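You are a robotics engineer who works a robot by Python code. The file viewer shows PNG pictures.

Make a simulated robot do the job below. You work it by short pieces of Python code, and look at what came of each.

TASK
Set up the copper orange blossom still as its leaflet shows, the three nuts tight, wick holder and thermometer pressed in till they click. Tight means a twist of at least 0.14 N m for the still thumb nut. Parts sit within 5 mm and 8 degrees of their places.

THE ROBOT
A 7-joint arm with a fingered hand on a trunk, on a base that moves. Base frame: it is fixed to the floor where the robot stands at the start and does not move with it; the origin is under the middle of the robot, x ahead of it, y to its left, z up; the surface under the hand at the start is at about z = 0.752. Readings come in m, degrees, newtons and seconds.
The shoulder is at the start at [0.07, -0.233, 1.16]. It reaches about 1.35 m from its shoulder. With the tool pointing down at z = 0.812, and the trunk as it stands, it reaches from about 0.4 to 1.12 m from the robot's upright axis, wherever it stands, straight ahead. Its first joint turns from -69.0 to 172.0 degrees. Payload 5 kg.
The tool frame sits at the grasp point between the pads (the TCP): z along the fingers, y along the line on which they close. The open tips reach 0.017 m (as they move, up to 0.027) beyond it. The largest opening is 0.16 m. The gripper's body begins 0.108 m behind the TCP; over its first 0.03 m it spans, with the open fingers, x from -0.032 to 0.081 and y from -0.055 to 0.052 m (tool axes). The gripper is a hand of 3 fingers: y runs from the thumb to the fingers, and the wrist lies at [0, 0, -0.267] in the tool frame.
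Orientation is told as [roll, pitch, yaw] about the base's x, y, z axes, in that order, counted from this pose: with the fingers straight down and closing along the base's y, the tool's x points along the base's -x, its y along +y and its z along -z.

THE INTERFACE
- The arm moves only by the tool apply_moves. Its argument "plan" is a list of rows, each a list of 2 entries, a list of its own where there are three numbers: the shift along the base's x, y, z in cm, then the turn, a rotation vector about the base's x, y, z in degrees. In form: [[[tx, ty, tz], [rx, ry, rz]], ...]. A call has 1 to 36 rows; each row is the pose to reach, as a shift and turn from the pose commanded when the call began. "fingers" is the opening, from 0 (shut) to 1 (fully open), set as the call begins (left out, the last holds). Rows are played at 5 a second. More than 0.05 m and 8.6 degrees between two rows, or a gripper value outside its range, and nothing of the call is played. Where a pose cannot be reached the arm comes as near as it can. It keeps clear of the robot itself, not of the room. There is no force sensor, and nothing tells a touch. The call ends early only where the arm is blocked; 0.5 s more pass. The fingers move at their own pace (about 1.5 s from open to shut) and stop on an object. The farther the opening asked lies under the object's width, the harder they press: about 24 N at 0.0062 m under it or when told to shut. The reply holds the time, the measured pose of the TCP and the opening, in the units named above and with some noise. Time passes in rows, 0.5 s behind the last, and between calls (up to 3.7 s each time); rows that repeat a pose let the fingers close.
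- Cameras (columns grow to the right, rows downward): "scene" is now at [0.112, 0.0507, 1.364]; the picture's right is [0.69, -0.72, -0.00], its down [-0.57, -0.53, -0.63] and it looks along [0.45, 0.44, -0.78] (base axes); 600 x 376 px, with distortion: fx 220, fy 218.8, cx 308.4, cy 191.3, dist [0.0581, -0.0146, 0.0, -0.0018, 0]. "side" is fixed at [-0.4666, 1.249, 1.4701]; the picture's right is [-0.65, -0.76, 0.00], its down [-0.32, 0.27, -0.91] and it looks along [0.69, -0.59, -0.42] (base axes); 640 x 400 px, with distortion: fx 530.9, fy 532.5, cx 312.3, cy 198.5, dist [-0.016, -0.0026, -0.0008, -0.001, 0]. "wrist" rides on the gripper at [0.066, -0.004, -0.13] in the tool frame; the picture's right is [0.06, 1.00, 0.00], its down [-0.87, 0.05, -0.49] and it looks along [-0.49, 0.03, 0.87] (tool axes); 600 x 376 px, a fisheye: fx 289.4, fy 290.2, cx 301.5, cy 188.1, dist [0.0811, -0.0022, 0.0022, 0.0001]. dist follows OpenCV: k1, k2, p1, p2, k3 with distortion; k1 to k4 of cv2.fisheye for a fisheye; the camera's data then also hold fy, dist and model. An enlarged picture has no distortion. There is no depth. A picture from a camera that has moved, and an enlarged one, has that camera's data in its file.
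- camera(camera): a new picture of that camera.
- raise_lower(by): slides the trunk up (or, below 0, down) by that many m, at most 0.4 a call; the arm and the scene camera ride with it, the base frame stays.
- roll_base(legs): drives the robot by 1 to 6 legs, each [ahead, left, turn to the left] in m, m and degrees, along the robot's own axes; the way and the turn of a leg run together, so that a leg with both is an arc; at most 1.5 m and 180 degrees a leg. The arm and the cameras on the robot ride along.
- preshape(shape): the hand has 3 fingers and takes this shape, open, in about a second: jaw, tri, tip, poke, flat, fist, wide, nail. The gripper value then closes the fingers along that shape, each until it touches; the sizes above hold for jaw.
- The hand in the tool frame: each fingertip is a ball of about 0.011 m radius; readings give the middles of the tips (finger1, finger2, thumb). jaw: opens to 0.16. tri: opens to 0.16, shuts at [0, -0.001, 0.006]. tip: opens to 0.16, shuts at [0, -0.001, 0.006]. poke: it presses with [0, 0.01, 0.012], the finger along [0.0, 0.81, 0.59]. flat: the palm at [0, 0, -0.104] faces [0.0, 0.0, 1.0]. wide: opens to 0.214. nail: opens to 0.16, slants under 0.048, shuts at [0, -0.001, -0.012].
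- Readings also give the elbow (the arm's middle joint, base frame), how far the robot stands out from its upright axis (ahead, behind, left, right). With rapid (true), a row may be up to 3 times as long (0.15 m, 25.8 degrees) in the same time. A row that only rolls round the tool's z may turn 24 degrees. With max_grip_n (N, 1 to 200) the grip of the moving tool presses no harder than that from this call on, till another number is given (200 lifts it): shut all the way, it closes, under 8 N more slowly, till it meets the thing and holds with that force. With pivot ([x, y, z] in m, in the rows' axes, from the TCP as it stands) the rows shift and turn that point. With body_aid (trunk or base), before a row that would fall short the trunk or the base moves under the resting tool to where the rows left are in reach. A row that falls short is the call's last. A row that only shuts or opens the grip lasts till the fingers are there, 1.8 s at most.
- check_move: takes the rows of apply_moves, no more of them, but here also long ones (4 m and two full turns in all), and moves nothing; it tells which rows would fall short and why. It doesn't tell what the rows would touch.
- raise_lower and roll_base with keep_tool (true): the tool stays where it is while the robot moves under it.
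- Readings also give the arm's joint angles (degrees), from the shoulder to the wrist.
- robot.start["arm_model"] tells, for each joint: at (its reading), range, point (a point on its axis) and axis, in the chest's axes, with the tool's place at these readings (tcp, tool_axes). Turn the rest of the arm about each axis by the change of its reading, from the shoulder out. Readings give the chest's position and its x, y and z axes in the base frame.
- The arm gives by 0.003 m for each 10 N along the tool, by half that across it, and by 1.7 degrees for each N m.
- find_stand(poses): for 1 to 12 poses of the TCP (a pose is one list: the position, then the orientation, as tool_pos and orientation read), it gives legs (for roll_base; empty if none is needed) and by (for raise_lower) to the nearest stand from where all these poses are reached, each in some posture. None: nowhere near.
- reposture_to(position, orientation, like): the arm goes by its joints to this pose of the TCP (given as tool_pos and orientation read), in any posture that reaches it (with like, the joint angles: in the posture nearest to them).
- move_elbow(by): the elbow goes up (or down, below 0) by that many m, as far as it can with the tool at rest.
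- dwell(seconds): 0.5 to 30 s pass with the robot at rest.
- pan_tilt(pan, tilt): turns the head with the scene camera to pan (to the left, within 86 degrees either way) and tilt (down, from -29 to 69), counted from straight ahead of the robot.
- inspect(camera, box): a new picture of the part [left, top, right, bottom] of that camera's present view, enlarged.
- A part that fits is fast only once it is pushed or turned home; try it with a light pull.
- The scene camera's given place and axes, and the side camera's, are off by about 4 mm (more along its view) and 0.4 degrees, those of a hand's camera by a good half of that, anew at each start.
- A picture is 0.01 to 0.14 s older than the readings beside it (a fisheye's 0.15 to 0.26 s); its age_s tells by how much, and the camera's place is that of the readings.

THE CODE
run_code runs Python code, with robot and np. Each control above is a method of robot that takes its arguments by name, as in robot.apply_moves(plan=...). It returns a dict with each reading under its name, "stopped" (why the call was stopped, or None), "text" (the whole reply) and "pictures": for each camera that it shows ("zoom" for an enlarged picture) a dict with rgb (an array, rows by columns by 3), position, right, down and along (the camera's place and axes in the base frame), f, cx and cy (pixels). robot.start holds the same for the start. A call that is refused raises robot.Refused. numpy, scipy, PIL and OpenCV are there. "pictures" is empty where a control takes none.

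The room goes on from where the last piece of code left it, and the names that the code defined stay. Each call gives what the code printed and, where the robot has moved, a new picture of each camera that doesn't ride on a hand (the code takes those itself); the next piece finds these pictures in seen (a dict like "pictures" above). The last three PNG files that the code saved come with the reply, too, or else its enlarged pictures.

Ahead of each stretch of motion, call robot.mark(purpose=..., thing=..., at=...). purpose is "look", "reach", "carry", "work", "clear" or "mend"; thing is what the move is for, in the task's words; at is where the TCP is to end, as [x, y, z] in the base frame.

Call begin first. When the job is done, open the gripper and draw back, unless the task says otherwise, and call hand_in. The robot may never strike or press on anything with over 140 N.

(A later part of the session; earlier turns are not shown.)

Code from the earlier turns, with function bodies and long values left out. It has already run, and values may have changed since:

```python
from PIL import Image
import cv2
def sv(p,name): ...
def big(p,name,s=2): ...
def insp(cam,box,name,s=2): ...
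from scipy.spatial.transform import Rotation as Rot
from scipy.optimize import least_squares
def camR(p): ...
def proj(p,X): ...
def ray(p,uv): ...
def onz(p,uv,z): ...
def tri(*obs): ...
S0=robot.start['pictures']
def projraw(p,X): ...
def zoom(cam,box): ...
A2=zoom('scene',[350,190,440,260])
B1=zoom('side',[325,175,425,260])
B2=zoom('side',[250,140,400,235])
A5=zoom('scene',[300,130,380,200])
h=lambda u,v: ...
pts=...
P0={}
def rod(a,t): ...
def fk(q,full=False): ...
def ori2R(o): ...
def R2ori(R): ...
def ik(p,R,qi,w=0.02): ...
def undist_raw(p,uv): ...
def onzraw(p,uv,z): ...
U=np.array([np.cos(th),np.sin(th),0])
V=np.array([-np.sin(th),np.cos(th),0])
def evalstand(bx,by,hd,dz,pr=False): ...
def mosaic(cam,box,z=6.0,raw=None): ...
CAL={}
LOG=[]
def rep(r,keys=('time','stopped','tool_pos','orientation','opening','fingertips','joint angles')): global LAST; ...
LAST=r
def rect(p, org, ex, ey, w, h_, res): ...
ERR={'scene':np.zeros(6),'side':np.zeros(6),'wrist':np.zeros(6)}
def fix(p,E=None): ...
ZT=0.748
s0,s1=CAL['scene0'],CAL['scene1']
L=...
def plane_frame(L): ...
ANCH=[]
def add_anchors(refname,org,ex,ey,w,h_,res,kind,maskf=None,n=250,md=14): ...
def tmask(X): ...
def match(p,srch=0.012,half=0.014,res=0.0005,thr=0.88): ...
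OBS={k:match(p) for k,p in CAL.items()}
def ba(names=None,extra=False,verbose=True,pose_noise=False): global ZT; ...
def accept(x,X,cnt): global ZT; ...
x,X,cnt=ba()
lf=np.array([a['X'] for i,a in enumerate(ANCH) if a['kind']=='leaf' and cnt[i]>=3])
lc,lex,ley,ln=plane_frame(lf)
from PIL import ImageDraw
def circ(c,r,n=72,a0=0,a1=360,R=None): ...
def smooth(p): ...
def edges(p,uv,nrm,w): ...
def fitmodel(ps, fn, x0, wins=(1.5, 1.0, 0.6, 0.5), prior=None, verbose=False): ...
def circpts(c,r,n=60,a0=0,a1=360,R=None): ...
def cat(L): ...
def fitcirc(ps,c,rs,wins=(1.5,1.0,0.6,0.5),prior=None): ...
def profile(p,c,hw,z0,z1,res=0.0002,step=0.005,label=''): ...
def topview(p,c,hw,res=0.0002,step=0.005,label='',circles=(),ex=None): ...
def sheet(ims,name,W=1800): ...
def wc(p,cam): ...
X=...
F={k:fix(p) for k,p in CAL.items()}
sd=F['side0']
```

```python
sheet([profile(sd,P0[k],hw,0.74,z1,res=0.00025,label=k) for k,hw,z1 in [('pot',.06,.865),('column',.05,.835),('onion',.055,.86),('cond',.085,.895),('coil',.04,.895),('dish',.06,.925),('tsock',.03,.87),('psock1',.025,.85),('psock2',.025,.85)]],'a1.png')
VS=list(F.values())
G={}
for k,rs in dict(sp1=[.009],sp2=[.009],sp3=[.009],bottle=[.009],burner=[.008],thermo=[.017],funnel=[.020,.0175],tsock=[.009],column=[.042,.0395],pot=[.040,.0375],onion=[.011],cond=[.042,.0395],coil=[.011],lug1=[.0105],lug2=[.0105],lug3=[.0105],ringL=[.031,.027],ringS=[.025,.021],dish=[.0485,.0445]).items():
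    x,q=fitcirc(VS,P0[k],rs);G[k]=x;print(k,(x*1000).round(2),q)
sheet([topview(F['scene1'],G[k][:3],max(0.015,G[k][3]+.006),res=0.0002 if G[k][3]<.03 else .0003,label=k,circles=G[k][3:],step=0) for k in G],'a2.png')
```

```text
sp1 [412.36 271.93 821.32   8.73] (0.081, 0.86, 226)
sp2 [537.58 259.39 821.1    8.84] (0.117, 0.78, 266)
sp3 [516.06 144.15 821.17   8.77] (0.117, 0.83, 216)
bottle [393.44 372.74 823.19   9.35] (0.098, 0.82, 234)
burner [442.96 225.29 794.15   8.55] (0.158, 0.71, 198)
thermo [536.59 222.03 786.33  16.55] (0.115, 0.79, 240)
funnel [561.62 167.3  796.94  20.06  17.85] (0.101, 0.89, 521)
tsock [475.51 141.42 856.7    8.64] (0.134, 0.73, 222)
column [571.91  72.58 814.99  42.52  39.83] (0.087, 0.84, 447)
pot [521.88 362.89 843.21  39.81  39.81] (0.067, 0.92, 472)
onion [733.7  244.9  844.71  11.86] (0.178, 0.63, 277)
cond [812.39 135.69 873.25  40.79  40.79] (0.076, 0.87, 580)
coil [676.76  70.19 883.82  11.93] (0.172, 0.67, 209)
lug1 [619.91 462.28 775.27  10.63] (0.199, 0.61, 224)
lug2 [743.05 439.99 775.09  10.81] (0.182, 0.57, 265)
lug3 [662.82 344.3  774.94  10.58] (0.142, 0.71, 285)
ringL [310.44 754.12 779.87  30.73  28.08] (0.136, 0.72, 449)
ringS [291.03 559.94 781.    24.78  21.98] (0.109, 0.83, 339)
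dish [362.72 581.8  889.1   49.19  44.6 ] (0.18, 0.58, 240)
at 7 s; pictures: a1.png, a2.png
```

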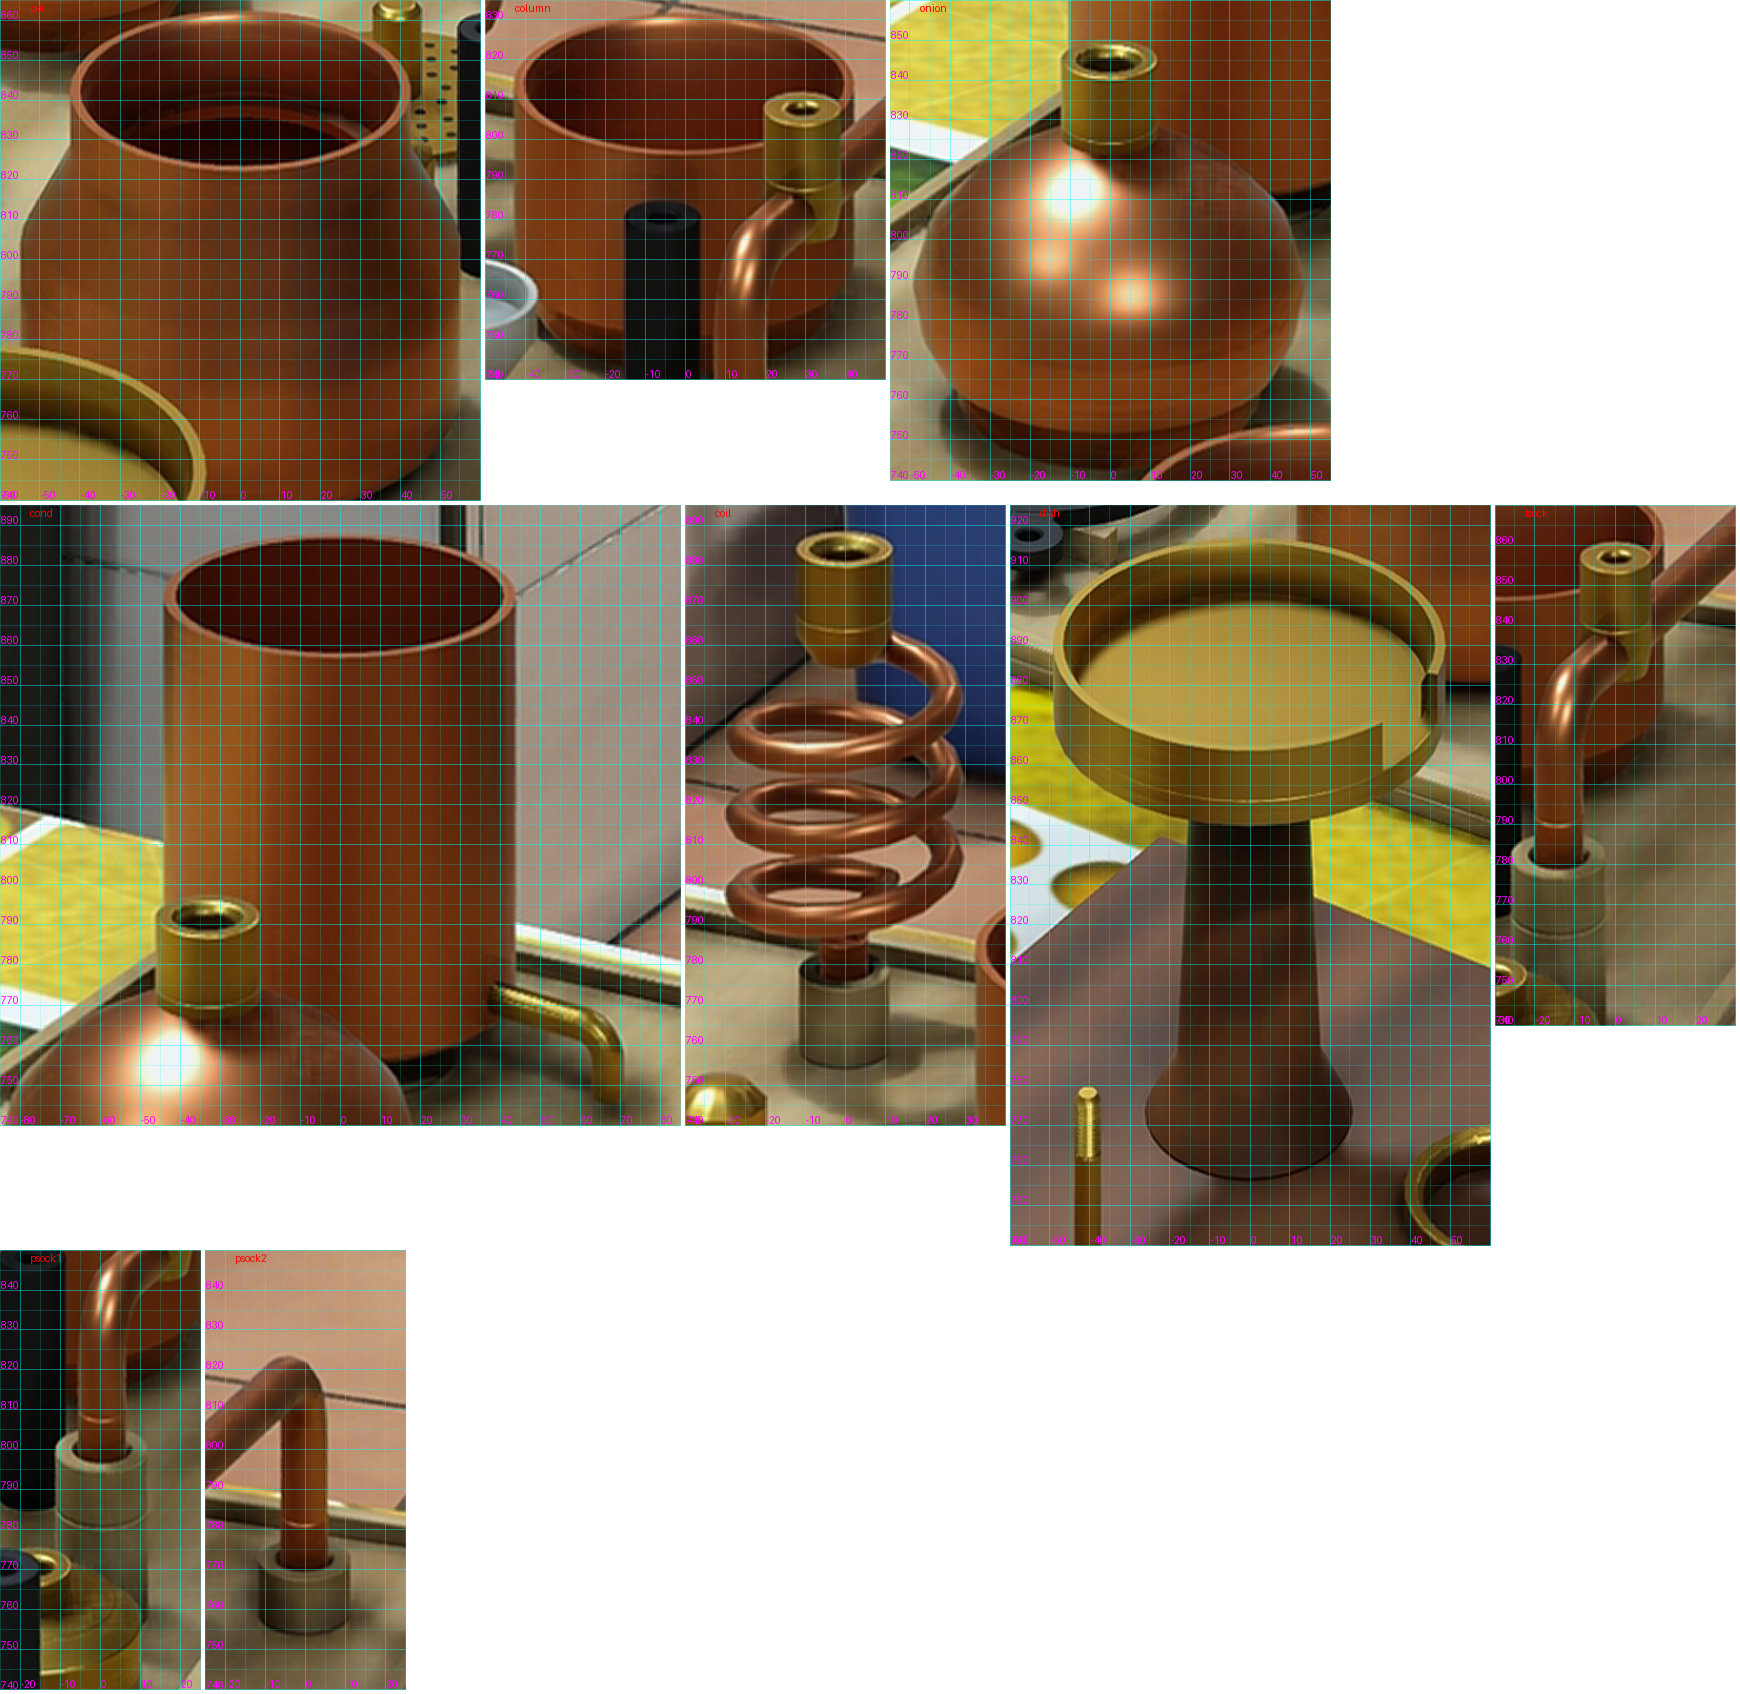

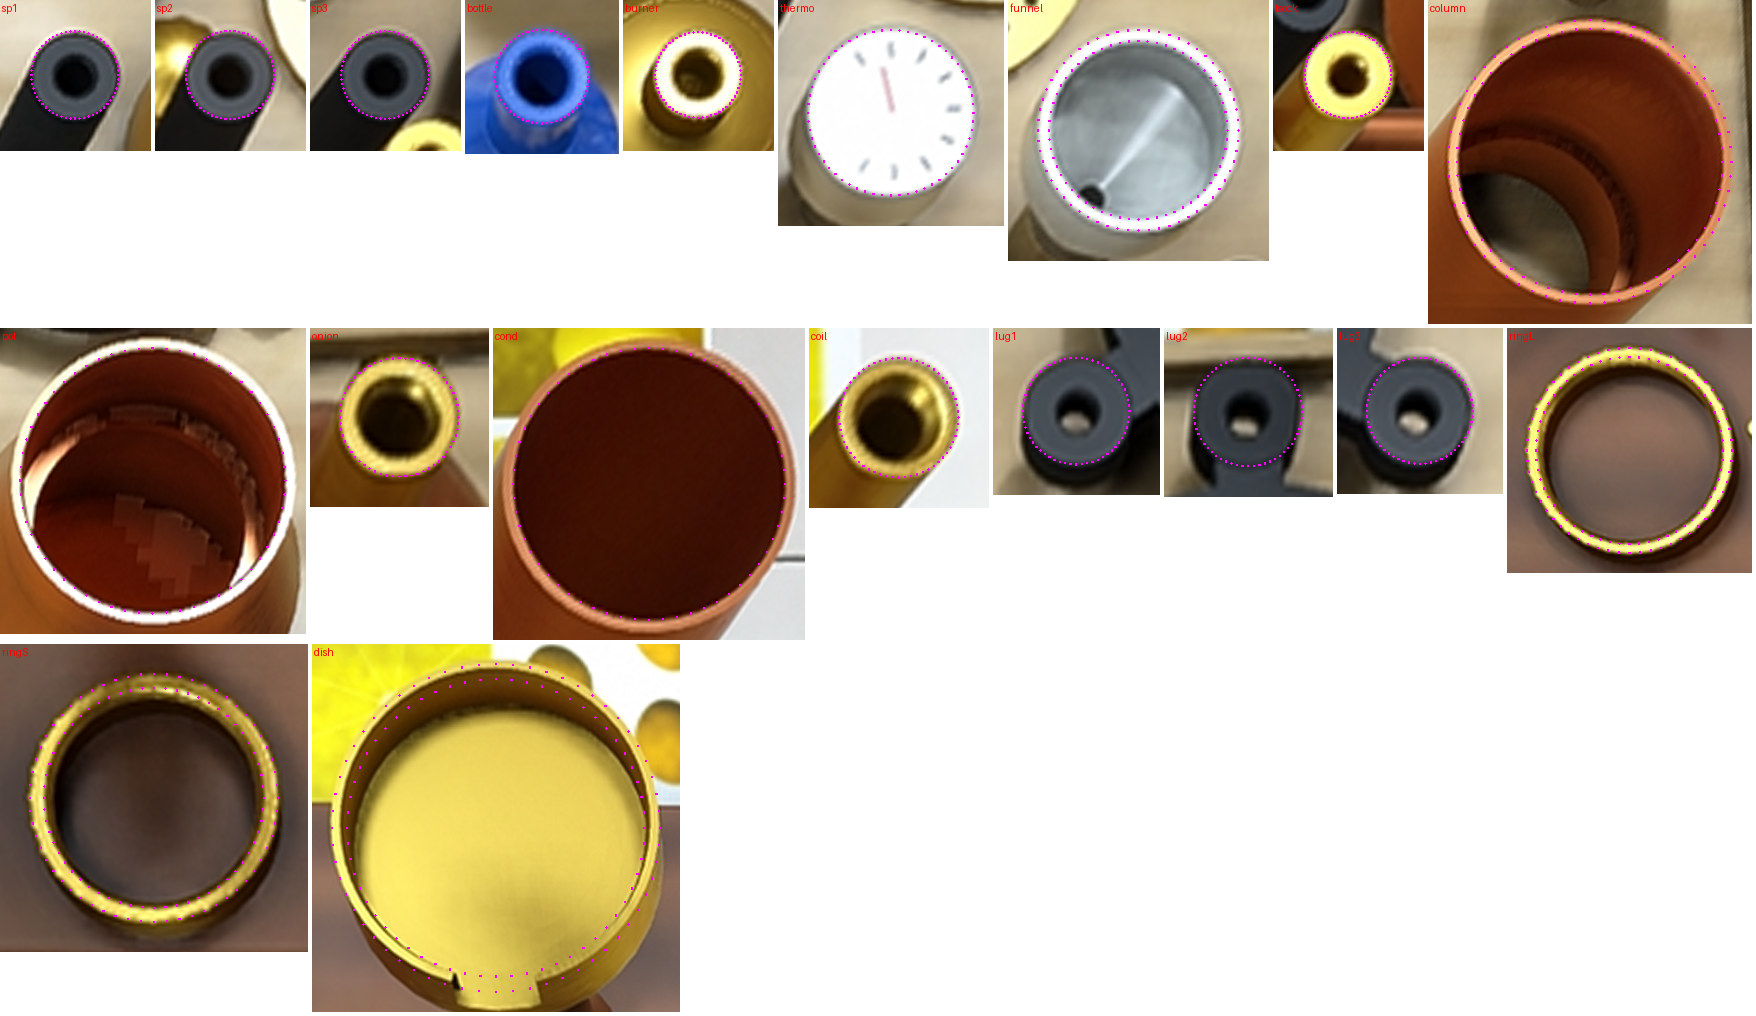

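```python
MLOG=[]
def orth(R):
    u,_,vt=np.linalg.svd(R);return u@vt
def addmount(r,p):
    Rt=ori2R(r['orientation']);MLOG.append((Rt.T@(np.asarray(p['position'])-np.asarray(r['tool_pos'])),orth(camR(p))@Rt))
addmount(robot.start,S0['wrist']);addmount(LAST,CAL['wrist1']);addmount(LOG[1],CAL['wrist1'])
MP=np.array([0.066,-0.004,-0.130]);MR=orth(np.mean([m[1] for m in MLOG],0));print(MR,[m[0] for m in MLOG])
def toolof(p):
    Rt=orth(camR(p)).T@MR;return np.asarray(p['position'])-Rt@MP,Rt
YAW=17.9
def pose():
    global YAW,WRAW
    WRAW=robot.camera(camera='wrist')['pictures']['wrist'];t,Rt=toolof(WRAW);o=R2ori(Rt)
    o[2]+=360*np.round((YAW-o[2])/360);YAW=o[2];return t,o
def plan(start,wps,acc=0.014):
    # wps: (pos, ori or yaw, speed m/row, blend m)
    Pn=[np.r_[start[0],start[1]]];sp=[];bl=[0]
    for w in wps:
        o=w[1];o=np.array([0,0,o],float) if np.isscalar(o) else np.array(o,float)
        Pn.append(np.r_[w[0],o]);sp.append(w[2] if len(w)>2 else 0.045);bl.append(w[3] if len(w)>3 else 0.0)
    Pn=np.array(Pn);ks=0.045/8.0
    ln=lambda d:np.maximum(np.linalg.norm(d[...,:3],axis=-1),np.linalg.norm(d[...,3:],axis=-1)*ks)
    Ls=ln(np.diff(Pn,axis=0))+1e-9;D=[Pn[0]];Vm=[sp[0]];cur=Pn[0]
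    for i in range(1,len(Pn)):
        last=i==len(Pn)-1
        b0=0 if last else min(bl[i],Ls[i-1]*(0.5 if bl[i-1]>0 else 0.95));b1=0 if last else min(bl[i],Ls[i]*(0.5 if bl[i+1]>0 else 0.95))
        a=Pn[i]+(Pn[i-1]-Pn[i])*b0/Ls[i-1];n=max(2,int(ln(a-cur)/0.0002))
        for s in np.linspace(0,1,n+1)[1:]: D.append(cur+(a-cur)*s);Vm.append(sp[i-1])
        cur=a
        if b0>0:
            c=Pn[i]+(Pn[i+1]-Pn[i])*b1/Ls[i];n=max(4,int((b0+b1)/0.0002))
            for s in np.linspace(0,1,n+1)[1:]: D.append((1-s)**2*a+2*s*(1-s)*Pn[i]+s*s*c);Vm.append(sp[i-1]*(1-s)+sp[i]*s)
            cur=c
    D=np.array(D);Vm=np.array(Vm,float);ds=ln(np.diff(D,axis=0))+1e-12;Vm[0]=min(Vm[0],acc*0.4);Vm[-1]=min(Vm[-1],acc*0.25)
    for i in range(1,len(D)): Vm[i]=min(Vm[i],np.sqrt(Vm[i-1]**2+2*acc*ds[i-1]))
    for i in range(len(D)-2,-1,-1): Vm[i]=min(Vm[i],np.sqrt(Vm[i+1]**2+2*acc*ds[i]))
    T=np.r_[0,np.cumsum(ds/((Vm[1:]+Vm[:-1])/2))];n=max(1,int(np.ceil(T[-1])))
    return np.stack([np.interp(np.linspace(0,T[-1],n+1)[1:],T,D[:,j]) for j in range(6)],1)
def torows(start,Q):
    Rs=ori2R(start[1]);return [[((q[:3]-start[0])*100).tolist(),Rot.from_matrix(ori2R(q[3:])@Rs.T).as_rotvec(degrees=True).tolist()] for q in Q]
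CMD=None
def show():
    t,o=pose();r=LAST
    print(f"t={r['time']} tcp={(t*1000).round(1).tolist()} ori={o.round(2).tolist()} open={r['opening']} q={r['joint angles']} stop={r['stopped']}")
    if 'short' in r['text'] or r['stopped']: print(r['text'])
    return t,o
def go(wps,fingers=None,grip=None,check=False,fromcmd=False,acc=0.014,hold=0):
    global LAST,CMD,YAW
    st=CMD if fromcmd else pose();Q=plan(st,wps,acc)
    if hold: Q=np.vstack([np.tile(np.r_[st[0],st[1]],(hold,1)),Q])
    if check:
        k=max(1,int(np.ceil(len(Q)/35)));Qc=np.vstack([Q[:-1][k-1::k],Q[-1:]]);print(len(Q),robot.check_move(plan=torows(st,Qc))['text']);return Q
    for i in range(0,len(Q),36):
        kw={}
        if fingers is not None: kw['fingers']=float(fingers)
        if grip is not None: kw['max_grip_n']=float(grip)
        q=Q[i:i+36];LAST=robot.apply_moves(plan=torows(st,q),**kw);LOG.append({k:v for k,v in LAST.items() if k!='pictures'})
        st=(q[-1,:3].copy(),q[-1,3:].copy());CMD=st;YAW=st[1][2]
        if LAST['stopped'] or 'short' in LAST['text']: break
    t,o=show();addmount(LAST,WRAW);print(' rows',len(Q),'err mm',((t-CMD[0])*1000).round(2),'deg',(o-CMD[1]).round(2));return t,o
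def hand(f,grip=None,n=1):
    global LAST
    kw={} if grip is None else {'max_grip_n':float(grip)}
    LAST=robot.apply_moves(plan=[[[0,0,0],[0,0,0]]]*n,fingers=float(f),**kw);LOG.append({k:v for k,v in LAST.items() if k!='pictures'})
    t,o=show();addmount(LAST,WRAW);print(' tips',(np.array(LAST['fingertips'])*1000).round(1).tolist());return t,o
def near(cam,X,half,z=6.0):
    raw=robot.camera(camera=cam)['pictures'][cam];rf=fix(wc(raw,cam));X=np.asarray(X,float)
    half=np.ones(3)*half
    uv=projraw(rf,X+np.array([[a,b,c] for a in(-1,1) for b in(-1,1) for c in(-1,1)])*half*np.array([.8,.8,1]))
    return mosaic(cam,[*uv.min(0),*uv.max(0)],z,raw)
print(pose())
Z=np.array([0,0,1.])
def at(xy,z): return np.array([xy[0],xy[1],z],float)
Q=go([(at(G['burner'],0.93),117,0.045,0.06),(at(G['burner'],0.87),117,0.03)],check=True);print(Q.round(3))
```

```text
[[ 0.0605  0.9982  0.0008]
 [-0.8695  0.0531 -0.4911]
 [-0.4903  0.0291  0.8711]] [array([ 0.0661, -0.006 , -0.1284]), array([ 0.0667, -0.0031, -0.1294]), array([ 0.0651, -0.0054, -0.1303])]
(array([0.4664, 0.6269, 1.1755]), array([ 0.0872,  0.107 , 17.8872]))
17 every row is in reach
fingertips at the last pose, as now bent (base frame): [[0.368, 0.173, 0.865], [0.354, 0.2, 0.865], [0.523, 0.269, 0.866]]
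[[  0.466   0.619   1.17    0.085   0.105  19.933]
 [  0.465   0.601   1.16    0.082   0.1    24.194]
 [  0.463   0.575   1.144   0.076   0.093  30.668]
 [  0.462   0.545   1.125   0.069   0.085  38.213]
 [  0.46    0.514   1.106   0.063   0.077  45.759]
 [  0.458   0.483   1.088   0.056   0.069  53.305]
 [  0.456   0.453   1.069   0.049   0.061  60.85 ]
 [  0.454   0.422   1.05    0.043   0.052  68.396]
 [  0.453   0.392   1.032   0.036   0.044  75.942]
 [  0.451   0.361   1.013   0.029   0.036  83.487]
 [  0.449   0.331   0.994   0.023   0.028  91.033]
 [  0.447   0.3     0.976   0.016   0.02   98.579]
 [  0.446   0.269   0.957   0.01    0.012 106.124]
 [  0.444   0.242   0.932   0.004   0.004 112.931]
 [  0.443   0.228   0.901   0.001   0.001 116.238]
 [  0.443   0.225   0.88    0.      0.    116.964]
 [  0.443   0.225   0.87    0.      0.    117.   ]]
at 7 s; pictures: scene, side
```

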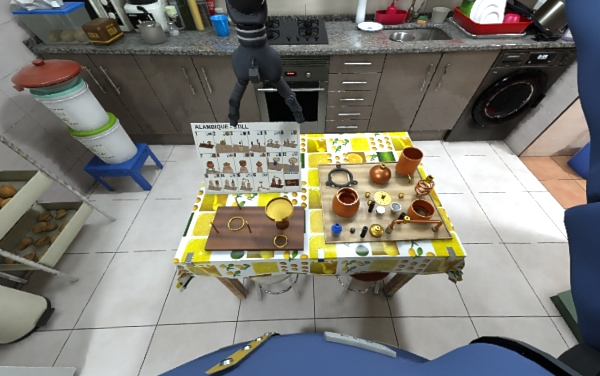

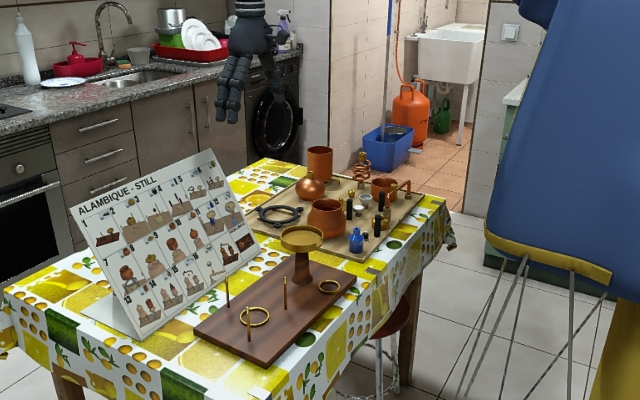

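```python
robot.mark(purpose='reach',thing='spirit burner',at=at(G['burner'],0.778).tolist())
go([(at(G['burner'],0.94),117,0.045,0.06),(at(G['burner'],0.885),117,0.03)],fingers=0.45)
print(LAST['fingertips'],LAST['elbow'],LAST['chest position'])
CAL['wrist2']=mosaic('wrist',[60,0,540,300],z=3)
big(WRAW,'a1.png')
t,o=pose()
sv(near('scene',t+0.04*Z,0.1),'a2.png');sv(near('side',t+0.04*Z,0.1),'a3.png')
OBS['wrist2']=match(CAL['wrist2']);print(len(OBS['wrist2']))
x,X,cnt=ba()
```

```text
t=11.3 tcp=[443.1, 226.2, 887.3] ori=[-0.13, -0.32, 116.79] open=0.0716 q=[105.7, 49.3, -124.9, 132.1, -65.9, -7.5, -20.8] stop=None
 rows 16 err mm [0.15 0.91 2.27] deg [-0.13 -0.32 -0.21]
[[0.0153, 0.0462, 0.0054], [-0.0148, 0.0468, 0.0057], [0.0001, -0.0484, 0.0052]] [0.4748, -0.1605, 1.4277] [-0.1444, 0.3081, 1.3405]
16
scene [-0.62 -1.31  4.54] [-0.406 -0.227 -0.487] sd [0.38 1.05 1.28] [0.016 0.022 0.014]
side [-5.12  1.58 -0.27] [-0.244 -0.186  0.113] sd [0.47 1.52 0.74] [0.009 0.018 0.018]
wrist [-0.52  1.7   0.04] [ 0.227  0.027 -0.237] sd [0.29 0.86 1.41] [0.028 0.026 0.016]
zt 0.7530863795487878 0.0016381380121932418 stand [0. 0. 0.] 0.0
{'scene0': 0.05, 'side0': 0.05, 'wrist0': 0.11, 'scene1': 0.05, 'wrist1': 0.06, 'wrist2': 2.3}
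at 11 s; pictures: scene, side, a1.png, a2.png, a3.png
```

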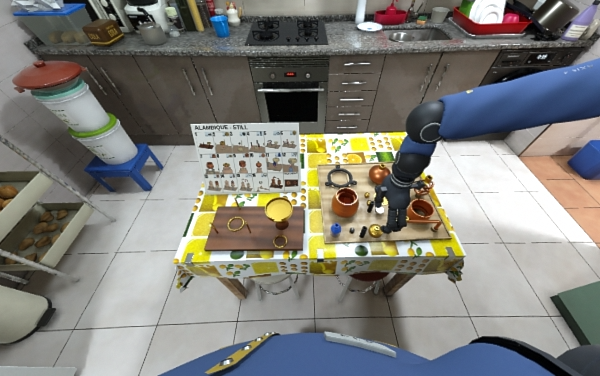

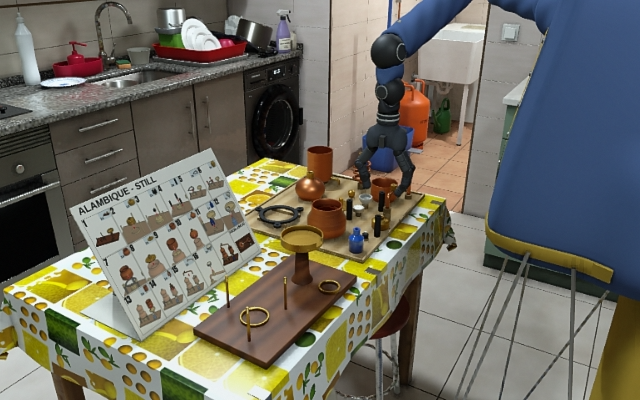

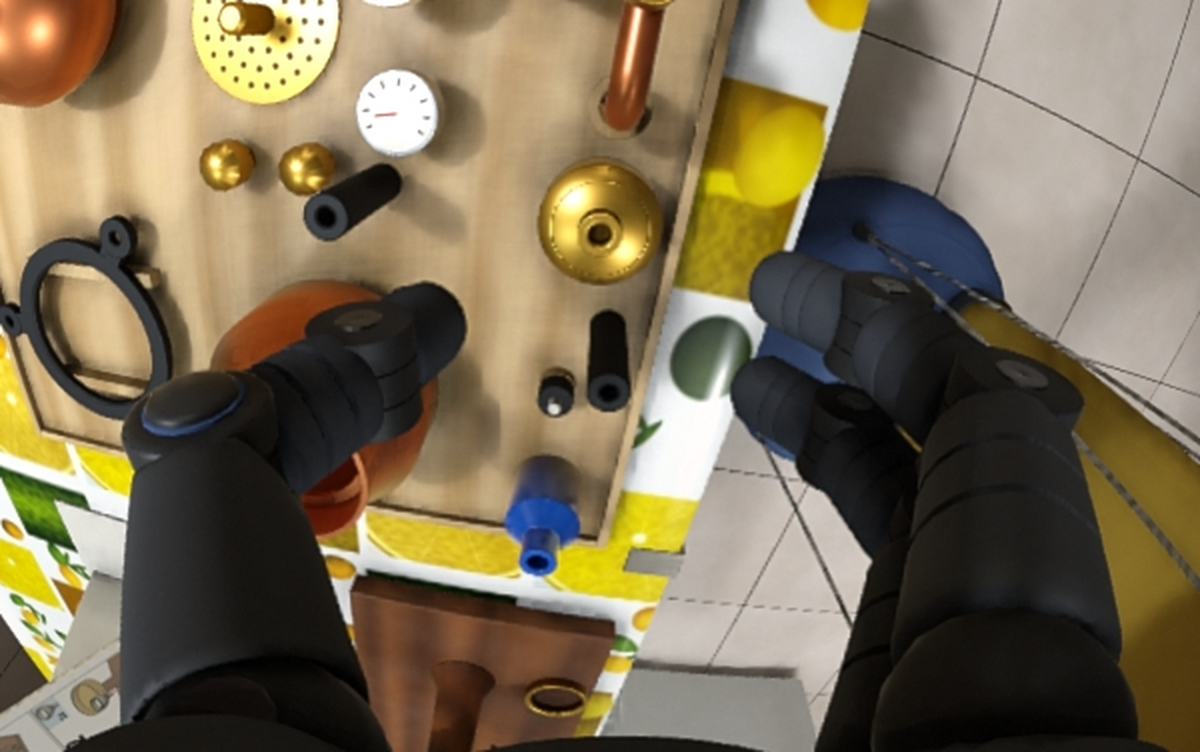

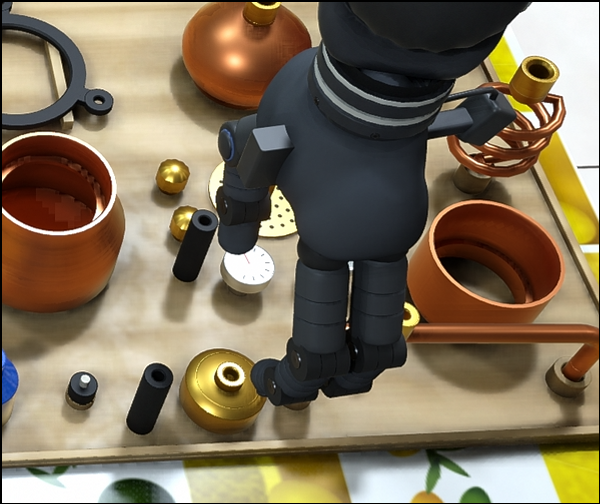

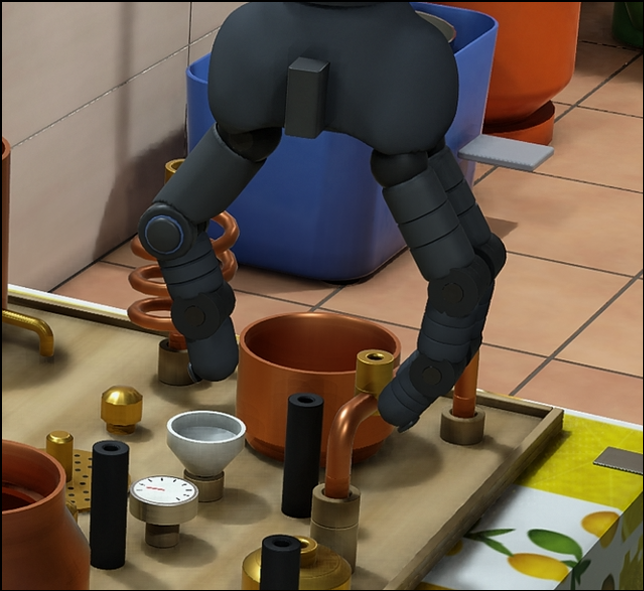

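```python
print(pose(),WRAW['age_s'],CAL['wrist2']['position'],WRAW['position'])
w3=mosaic('wrist',[60,0,540,300],z=3)
for p in (CAL['wrist2'],w3):
    pf=fix(p);out=[]
    for k in ['sp1','sp2','burner','thermo','bottle']:
        g=G[k];x,q=fitmodel([pf],lambda x,p:circpts([x[0],x[1],g[2]],x[2]),[g[0],g[1],g[3]],wins=(3,2,1,.5));print(k,((x-g[[0,1,3]])*1000).round(2),q)
pf=fix(w3)
sheet([topview(pf,G[k][:3],0.015,res=0.0001,label=k,circles=G[k][3:],step=0) for k in ['sp1','sp2','burner','bottle','lug3']],'a1.png')
```

```text
(array([0.4431, 0.2262, 0.8873]), array([ -0.1297,  -0.323 , 116.7914])) 0.187 [0.4765 0.1683 1.0169] [0.4765 0.1683 1.0169]
sp1 [1.35 2.06 0.09] (0.068, 0.88, 57)
sp2 [ 2.97  2.14 -0.04] (0.076, 0.93, 58)
burner [ 0.52  0.26 -1.37] (0.141, 0.72, 40)
thermo [3.02 1.51 0.1 ] (0.075, 0.88, 57)
bottle [1.37 2.9  0.23] (0.052, 0.86, 59)
sp1 [1.35 2.06 0.09] (0.072, 0.88, 57)
sp2 [ 2.98  2.14 -0.04] (0.077, 0.93, 58)
burner [ 0.56  0.21 -1.39] (0.133, 0.76, 41)
thermo [3.02 1.52 0.09] (0.08, 0.88, 57)
bottle [1.37 2.93 0.23] (0.054, 0.9, 59)
at 11 s; pictures: a1.png
```

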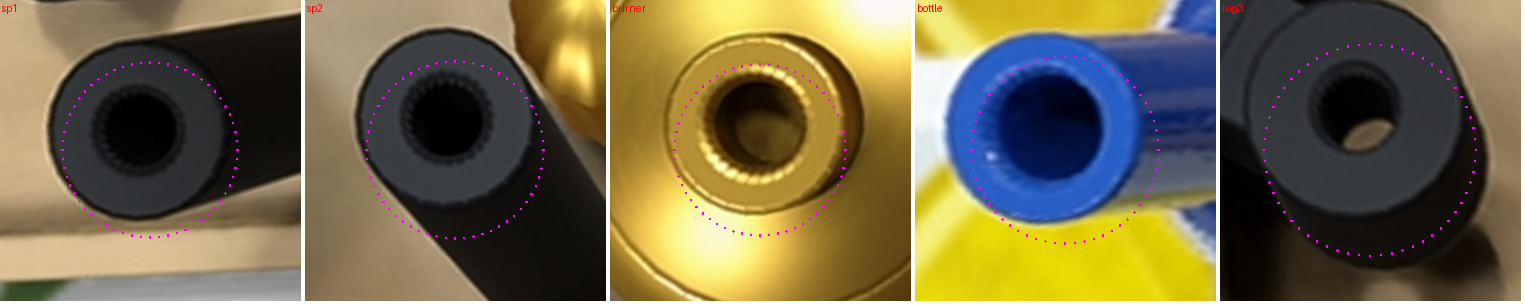

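```python
def circobs(p,g,wins=(3.5,2.5,1.5,1,.5)):
    pf=fix(p);uv=proj(pf,g[:3]);H,W=p['rgb'].shape[:2]
    if (g[:3]-pf['position'])@pf['along']<0.03 or not(20<uv[0]<W-20 and 20<uv[1]<H-20): return None
    try: x,q=fitmodel([pf],lambda x,p:circpts([x[0],x[1],g[2]],x[2]),[g[0],g[1],g[3]],wins=wins)
    except Exception as e: return None
    if q[1]<0.7 or q[2]<40 or abs(x[2]-g[3])>0.0004: return None
    return proj(pf,[x[0],x[1],g[2]])
def resect(p,Xs,uvs,sig=(0.01,0.02)):
    Xs=np.array(Xs);uvs=np.array(uvs)
    def f(e):
        q=fix(p,{p['cam']:e});d=(Xs-q['position'])@q['along']
        return np.r_[((proj(q,Xs)-uvs)*d[:,None]/p['f']*1000).ravel(),(e[:3]-ERR[p['cam']][:3])/sig[0]*0.1,(e[3:]-ERR[p['cam']][3:])/sig[1]*0.1]
    s=least_squares(f,ERR[p['cam']],loss='soft_l1',f_scale=1,x_scale=1e-3);s=least_squares(f,s.x,loss='cauchy',f_scale=0.2,x_scale=1e-3)
    return s.x,np.linalg.norm(s.fun[:-6].reshape(-1,2),axis=1)
p=CAL['wrist2'];Xs=[ANCH[i]['X'] for i in OBS['wrist2']];uvs=list(OBS['wrist2'].values())
for k in ['sp1','sp2','thermo','bottle','lug1','lug2','lug3','ringS']:
    o=circobs(p,G[k]);print(k,o)
    if o is not None: Xs.append(G[k][:3]);uvs.append(o)
e,res=resect(p,Xs,uvs);print(e[:3]*1000,np.degrees(e[3:]),res.round(2));print(np.array(Xs))
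q=fix(p,{'wrist':e});print(q['position']-fix(p)['position'],Rot.from_matrix(camR(q).T@camR(fix(p))).as_rotvec(degrees=True))
print(LAST['text'])
for r in [robot.start,LOG[1],LAST]:
    t,Rr=fk(r['joint angles']);Rc=orth(np.array(r['chest axes']).T);print(np.array(r['chest position'])+Rc@t,R2ori(Rc@Rr),r['tool_pos'],r['orientation'])
print(robot.camera(camera='scene')['pictures']['scene']['position'],CAL['scene1']['position'],camR(robot.camera(camera='scene')['pictures']['scene'])-camR(CAL['scene1']))
```

```text
sp1 [1031.3279  967.552 ]
sp2 [569.7489 683.8069]
thermo [683.0786 511.4082]
bottle [ 921.9805 1229.5921]
lug1 None
lug2 None
lug3 [125.6006 678.7368]
ringS None
[2.2811 1.79   2.2753] [ 0.0987  0.1425 -0.2418] [1.03 0.07 0.15 0.05 2.08 0.58 0.13 0.06 3.16 1.09 4.5  1.23 0.18 4.33 4.89 0.44 0.43 0.55 0.37 0.12 5.09]
[[0.3843 0.1367 0.7532]
 [0.4824 0.5038 0.7532]
 [0.4379 0.0805 0.7532]
 [0.4186 0.0892 0.7532]
 [0.2711 0.5131 0.7532]
 [0.2799 0.4837 0.7532]
 [0.4732 0.4896 0.7532]
 [0.2848 0.4674 0.7532]
 [0.3416 0.4589 0.7532]
 [0.4    0.0951 0.7531]
 [0.3157 0.3921 0.748 ]
 [0.3847 0.1369 0.7531]
 [0.4188 0.0894 0.7532]
 [0.3489 0.3553 0.7532]
 [0.3148 0.4149 0.748 ]
 [0.3819 0.2441 0.7532]
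 [0.4124 0.2719 0.8213]
 [0.5376 0.2594 0.8211]
 [0.5366 0.222  0.7863]
 [0.3934 0.3727 0.8232]
 [0.6628 0.3443 0.7749]]
[-0.0031 -0.0004 -0.002 ] [-0.0624 -0.1508 -0.0627]
time: 11.3
tool_pos: [0.4435, 0.2272, 0.8869]
orientation: [-0.2, -0.4, 116.7]
opening: 0.0716
shape: jaw
fingertips: [[0.0153, 0.0462, 0.0054], [-0.0148, 0.0468, 0.0057], [0.0001, -0.0484, 0.0052]]
joint angles: [105.7, 49.3, -124.9, 132.1, -65.9, -7.5, -20.8]
elbow: [0.4748, -0.1605, 1.4277]
joints allow a turn about the tool's z of: [190.0, -150.0]
trunk travel left (down, up): [-0.729, 0.211]
robot x, y, heading: [-0.1516, 0.3115, 17.7]
stands out: [0.631, 0.28, 0.28, 0.74]
chest position: [-0.1444, 0.3081, 1.3405]
chest axes: [[0.952, 0.306, -0.0038], [-0.3059, 0.952, 0.0045], [0.005, -0.0031, 1.0]]
head pan, tilt: [-0.1, 52.1]
[0.6806 0.1134 0.9995] [-0.0307 -0.1993  0.0086] [0.6847, 0.1114, 0.9965] [0.1, 0.1, 0.0]
[0.4603 0.6281 1.1787] [-0.1118 -0.1865 17.8324] [0.4651, 0.6279, 1.1752] [0.0, 0.1, 18.0]
[0.4395 0.2269 0.89  ] [ -0.4109  -0.2232 116.7323] [0.4435, 0.2272, 0.8869] [-0.2, -0.4, 116.7]
[-0.0245  0.346   1.5435] [-0.0244  0.3505  1.5414] [[-0.0001 -0.0001 -0.0027]
 [ 0.      0.0019 -0.0007]
 [ 0.      0.0022  0.0006]]
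at 11 s; pictures: none, as the robot has not moved
```

```python
CAL['scene2']=mosaic('scene',[175,120,470,275])
for a in ANCH:
    if a['kind']=='leaf': a['ex'],a['ey']=lex,ley
for i,a in enumerate(ANCH):
    if a['kind']=='table' and abs(a['X'][2]-ZT)>0.001: a['bad']=True
# tray floor and sieve anchors
def traymask(X):
    u=X@U;v=X@V;return (u>0.47)&(u<0.86)&(v>-0.17)&(v<0.27)
sc_=np.array([0.6189,0.2158,0.762])
n0=len(ANCH)
add_anchors('wrist0',sc_+0.035*(U+V),-V,-U,280,280,0.00025,'sieve',lambda X:(np.linalg.norm(X-sc_,axis=-1)>0.018)&(np.linalg.norm(X-sc_,axis=-1)<0.03),n=14,md=40)
CI={}
for k in ['sp1','sp2','sp3','thermo','bottle','lug1','lug2','lug3','funnel']:
    CI[k]=len(ANCH);ANCH.append(dict(X=G[k][:3].copy(),kind='circ',r=G[k][3],name=k,bad=True))
def matchall(p,srch=0.006):
    o=match(p,srch=srch)
    for k,i in CI.items():
        a=ANCH[i]
        if a.get('gone'): continue
        uv=circobs(p,np.r_[a['X'],a['r']],wins=(3.5,2.5,1.5,1,.5) if p['cam']=='wrist' else (1.5,1,.5))
        if uv is not None: o[i]=uv
    return o
OBS={k:matchall(p) for k,p in CAL.items()}
print({k:(len(v),sum(ANCH[i]['kind']=='sieve' for i in v),sum(ANCH[i]['kind']=='circ' for i in v)) for k,v in OBS.items()})
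for k in ERR: ERR[k]=np.r_[ERR[k][:6],0.]
def fix(p,E=None):
    E=ERR if E is None else E
    e=E[p['cam']];R=orth(camR(p));R2=Rot.from_rotvec(e[3:6]).as_matrix()@R
    o=dict(p);s=1+(e[6] if len(e)>6 else 0);o.update(position=np.asarray(p['position'])+R.T@e[:3],right=R2[0],down=R2[1],along=R2[2],f=p['f']*s)
    if 'fy' in p:o['fy']=p['fy']*s
    return o
def ba(names=None,fs=0.01,pn=0.0,stand=1e-6,verbose=True):
    names=names or list(CAL);cnt=np.zeros(len(ANCH),int)
    for k in names:
        for i in OBS[k]: cnt[i]+=1
    rows=[(vi,i,OBS[k][i]) for vi,k in enumerate(names) for i in OBS[k] if cnt[i]>=2]
    vi=np.array([r[0] for r in rows]);pi=np.array([r[1] for r in rows]);uv=np.array([r[2] for r in rows])
    tab=np.array([a['kind']=='table' for a in ANCH]);N=len(ANCH)
    dn=np.array([[(u[0]-CAL[names[v]]['cx'])/CAL[names[v]]['f'],(u[1]-CAL[names[v]]['cy'])/CAL[names[v]]['f'],1] for v,u in zip(vi,uv)])
    nv=np.bincount(vi,minlength=len(names));W0=np.clip(120/np.maximum(nv,1),1,4)[vi];W=W0.copy();ci=np.array([['scene','side','wrist'].index(CAL[k]['cam']) for k in names])
    def solve(x):
        E={'scene':x[0:7],'side':x[7:14],'wrist':x[14:21]};zt=x[21]
        ps=[fix(CAL[k],E) for k in names];O=np.array([p['position'] for p in ps]);Rs=np.array([camR(p) for p in ps])
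        for j,k in enumerate(names):
            if k in('scene0','wrist0'):
                Rz=rod(Z,x[25]);O[j]=Rz@O[j]+x[22:25];Rs[j]=Rs[j]@Rz.T
            if pn:
                e=x[26+6*j:32+6*j];O[j]=O[j]+e[:3];Rs[j]=Rs[j]@Rot.from_rotvec(e[3:]).as_matrix().T
        dc=dn.copy();dc[:,2]=1+x[6+7*ci][vi];dc/=np.linalg.norm(dc,axis=1)[:,None]
        d=np.einsum('ni,nij->nj',dc,Rs[vi]);o=O[vi]
        M=(np.eye(3)-d[:,:,None]*d[:,None,:])*W[:,None,None]
        A=np.zeros((N,3,3));b=np.zeros((N,3));np.add.at(A,pi,M);np.add.at(b,pi,np.einsum('nij,nj->ni',M,o))
        A[tab,2,2]+=3;b[tab,2]+=3*zt;A+=np.eye(3)*1e-9
        X=np.linalg.solve(A,b[...,None])[...,0];return X,np.cross(X[pi]-o,d),zt
    sg=np.r_[[.004]*3,[.007]*3,fs,[.004]*3,[.007]*3,fs,[.002]*3,[.004]*3,fs,1e3,[stand]*4]
    if pn: sg=np.r_[sg,np.tile([pn,pn,pn,2*pn,2*pn,2*pn],len(names))]
    def f(x):
        X,r,zt=solve(x);ok=tab&(cnt>=2)
        return np.r_[(r*np.sqrt(W)[:,None]).ravel()/.0002,(X[ok,2]-zt)*np.sqrt(3)/.0002,x/sg]
    x=np.r_[ERR['scene'],ERR['side'],ERR['wrist'],ZT,np.zeros(len(sg)-22)]
    for scm in [.004,.002,.001,.0005,.0003,.0002,.0002]:
        X,r,zt=solve(x);e=np.linalg.norm(r,axis=1);W=W0/(1+(e/scm)**2)
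        s=least_squares(f,x,x_scale=1e-3,max_nfev=5);x=s.x
    X,r,zt=solve(x);e=np.linalg.norm(r,axis=1);sd=np.sqrt(np.diag(np.linalg.inv(s.jac.T@s.jac)))
    if verbose:
        for j,k in enumerate(['scene','side','wrist']): print(k,(x[7*j:7*j+3]*1e3).round(2),np.degrees(x[7*j+3:7*j+6]).round(3),'f%',round(x[7*j+6]*100,3),'sd',(sd[7*j:7*j+3]*1e3).round(2),np.degrees(sd[7*j+3:7*j+6]).round(3))
        print('zt',round(zt,5),round(sd[21],5),'stand',(x[22:25]*1e3).round(2),round(np.degrees(x[25]),3),'cost',round(s.cost))
        print({k:round(float(np.median(e[vi==j]))*1e3,2) for j,k in enumerate(names) if nv[j]})
        if pn: print(np.c_[x[26:].reshape(-1,6)[:,:3]*1e3,np.degrees(x[26:].reshape(-1,6)[:,3:])].round(2))
    return x,X,cnt
_=ba(fs=1e-6);_=ba(fs=0.01);_=ba(fs=0.01,stand=0.002);_=ba(fs=0.01,pn=0.0005)
```

```text
{'scene0': (298, 1, 8), 'side0': (309, 0, 9), 'wrist0': (106, 14, 4), 'scene1': (366, 0, 7), 'wrist1': (210, 2, 7), 'wrist2': (20, 0, 6), 'scene2': (353, 0, 5)}
scene [-0.55  0.16  7.21] [-0.366 -0.189 -0.46 ] f% -0.0 sd [0.15 0.85 1.05] [0.007 0.009 0.006]
side [-5.26  4.83  0.57] [-0.234 -0.171  0.146] f% 0.0 sd [0.21 1.22 0.56] [0.004 0.008 0.008]
wrist [0.43 0.52 3.36] [ 0.171  0.039 -0.2  ] f% -0.0 sd [0.1  0.67 1.15] [0.011 0.011 0.007]
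zt 0.74935 0.00133 stand [ 0. -0.  0.] -0.0 cost 224
{'scene0': 0.11, 'side0': 0.06, 'wrist0': 0.12, 'scene1': 0.07, 'wrist1': 0.07, 'wrist2': 0.39, 'scene2': 0.05}
scene [ 0.14 -0.5  10.01] [-0.312 -0.132 -0.433] f% -0.302 sd [0.19 0.86 1.1 ] [0.009 0.011 0.006]
side [-4.65  5.41 -4.3 ] [-0.24  -0.138  0.163] f% 0.363 sd [0.24 1.22 0.98] [0.004 0.009 0.008]
wrist [0.35 0.64 5.23] [ 0.135 -0.015 -0.183] f% -0.318 sd [0.11 0.66 1.23] [0.012 0.014 0.007]
zt 0.74894 0.00133 stand [ 0. -0.  0.] -0.0 cost 231
{'scene0': 0.13, 'side0': 0.06, 'wrist0': 0.11, 'scene1': 0.08, 'wrist1': 0.07, 'wrist2': 0.23, 'scene2': 0.05}
scene [-0.3  -4.05  4.14] [-0.371 -0.119 -0.383] f% -0.234 sd [0.26 0.99 1.35] [0.01  0.016 0.009]
side [-3.4  -0.91 -4.31] [-0.249 -0.071  0.181] f% 0.153 sd [0.34 1.45 1.03] [0.006 0.013 0.01 ]
wrist [0.37 3.76 0.74] [ 0.175 -0.09  -0.118] f% -0.669 sd [0.11 0.78 1.39] [0.016 0.016 0.011]
zt 0.75643 0.0016 stand [0.66 0.28 0.11] 0.002 cost 197
{'scene0': 0.07, 'side0': 0.05, 'wrist0': 0.16, 'scene1': 0.05, 'wrist1': 0.09, 'wrist2': 0.15, 'scene2': 0.05}
scene [ 1.28 -2.3   4.61] [-0.395 -0.093 -0.309] f% 0.083 sd [0.78 1.15 1.54] [0.035 0.054 0.06 ]
side [-1.11  0.8   0.84] [-0.239  0.005  0.22 ] f% 0.047 sd [1.67 1.63 1.83] [0.057 0.08  0.063]
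wrist [0.36 2.12 0.31] [ 0.189 -0.028 -0.07 ] f% 0.046 sd [0.4  0.89 1.45] [0.039 0.049 0.064]
zt 0.75408 0.00174 stand [0. 0. 0.] 0.0 cost 145
{'scene0': 0.04, 'side0': 0.05, 'wrist0': 0.04, 'scene1': 0.04, 'wrist1': 0.05, 'wrist2': 0.08, 'scene2': 0.04}
[[ 0.38 -0.09 -0.14  0.02 -0.    0.  ]
 [ 0.02  0.01 -0.02 -0.01 -0.    0.  ]
 [ 0.03  0.45  0.85  0.04 -0.08  0.01]
 [-0.17  0.16  0.06 -0.01  0.   -0.01]
 [ 0.11 -0.68  0.47 -0.02  0.02  0.04]
 [-0.32  0.06 -1.27 -0.03 -0.05 -0.05]
 [-0.06  0.09  0.05 -0.    0.   -0.  ]]
at 11 s; pictures: 196_zoom.png, 197_zoom.png, 198_zoom.png
```

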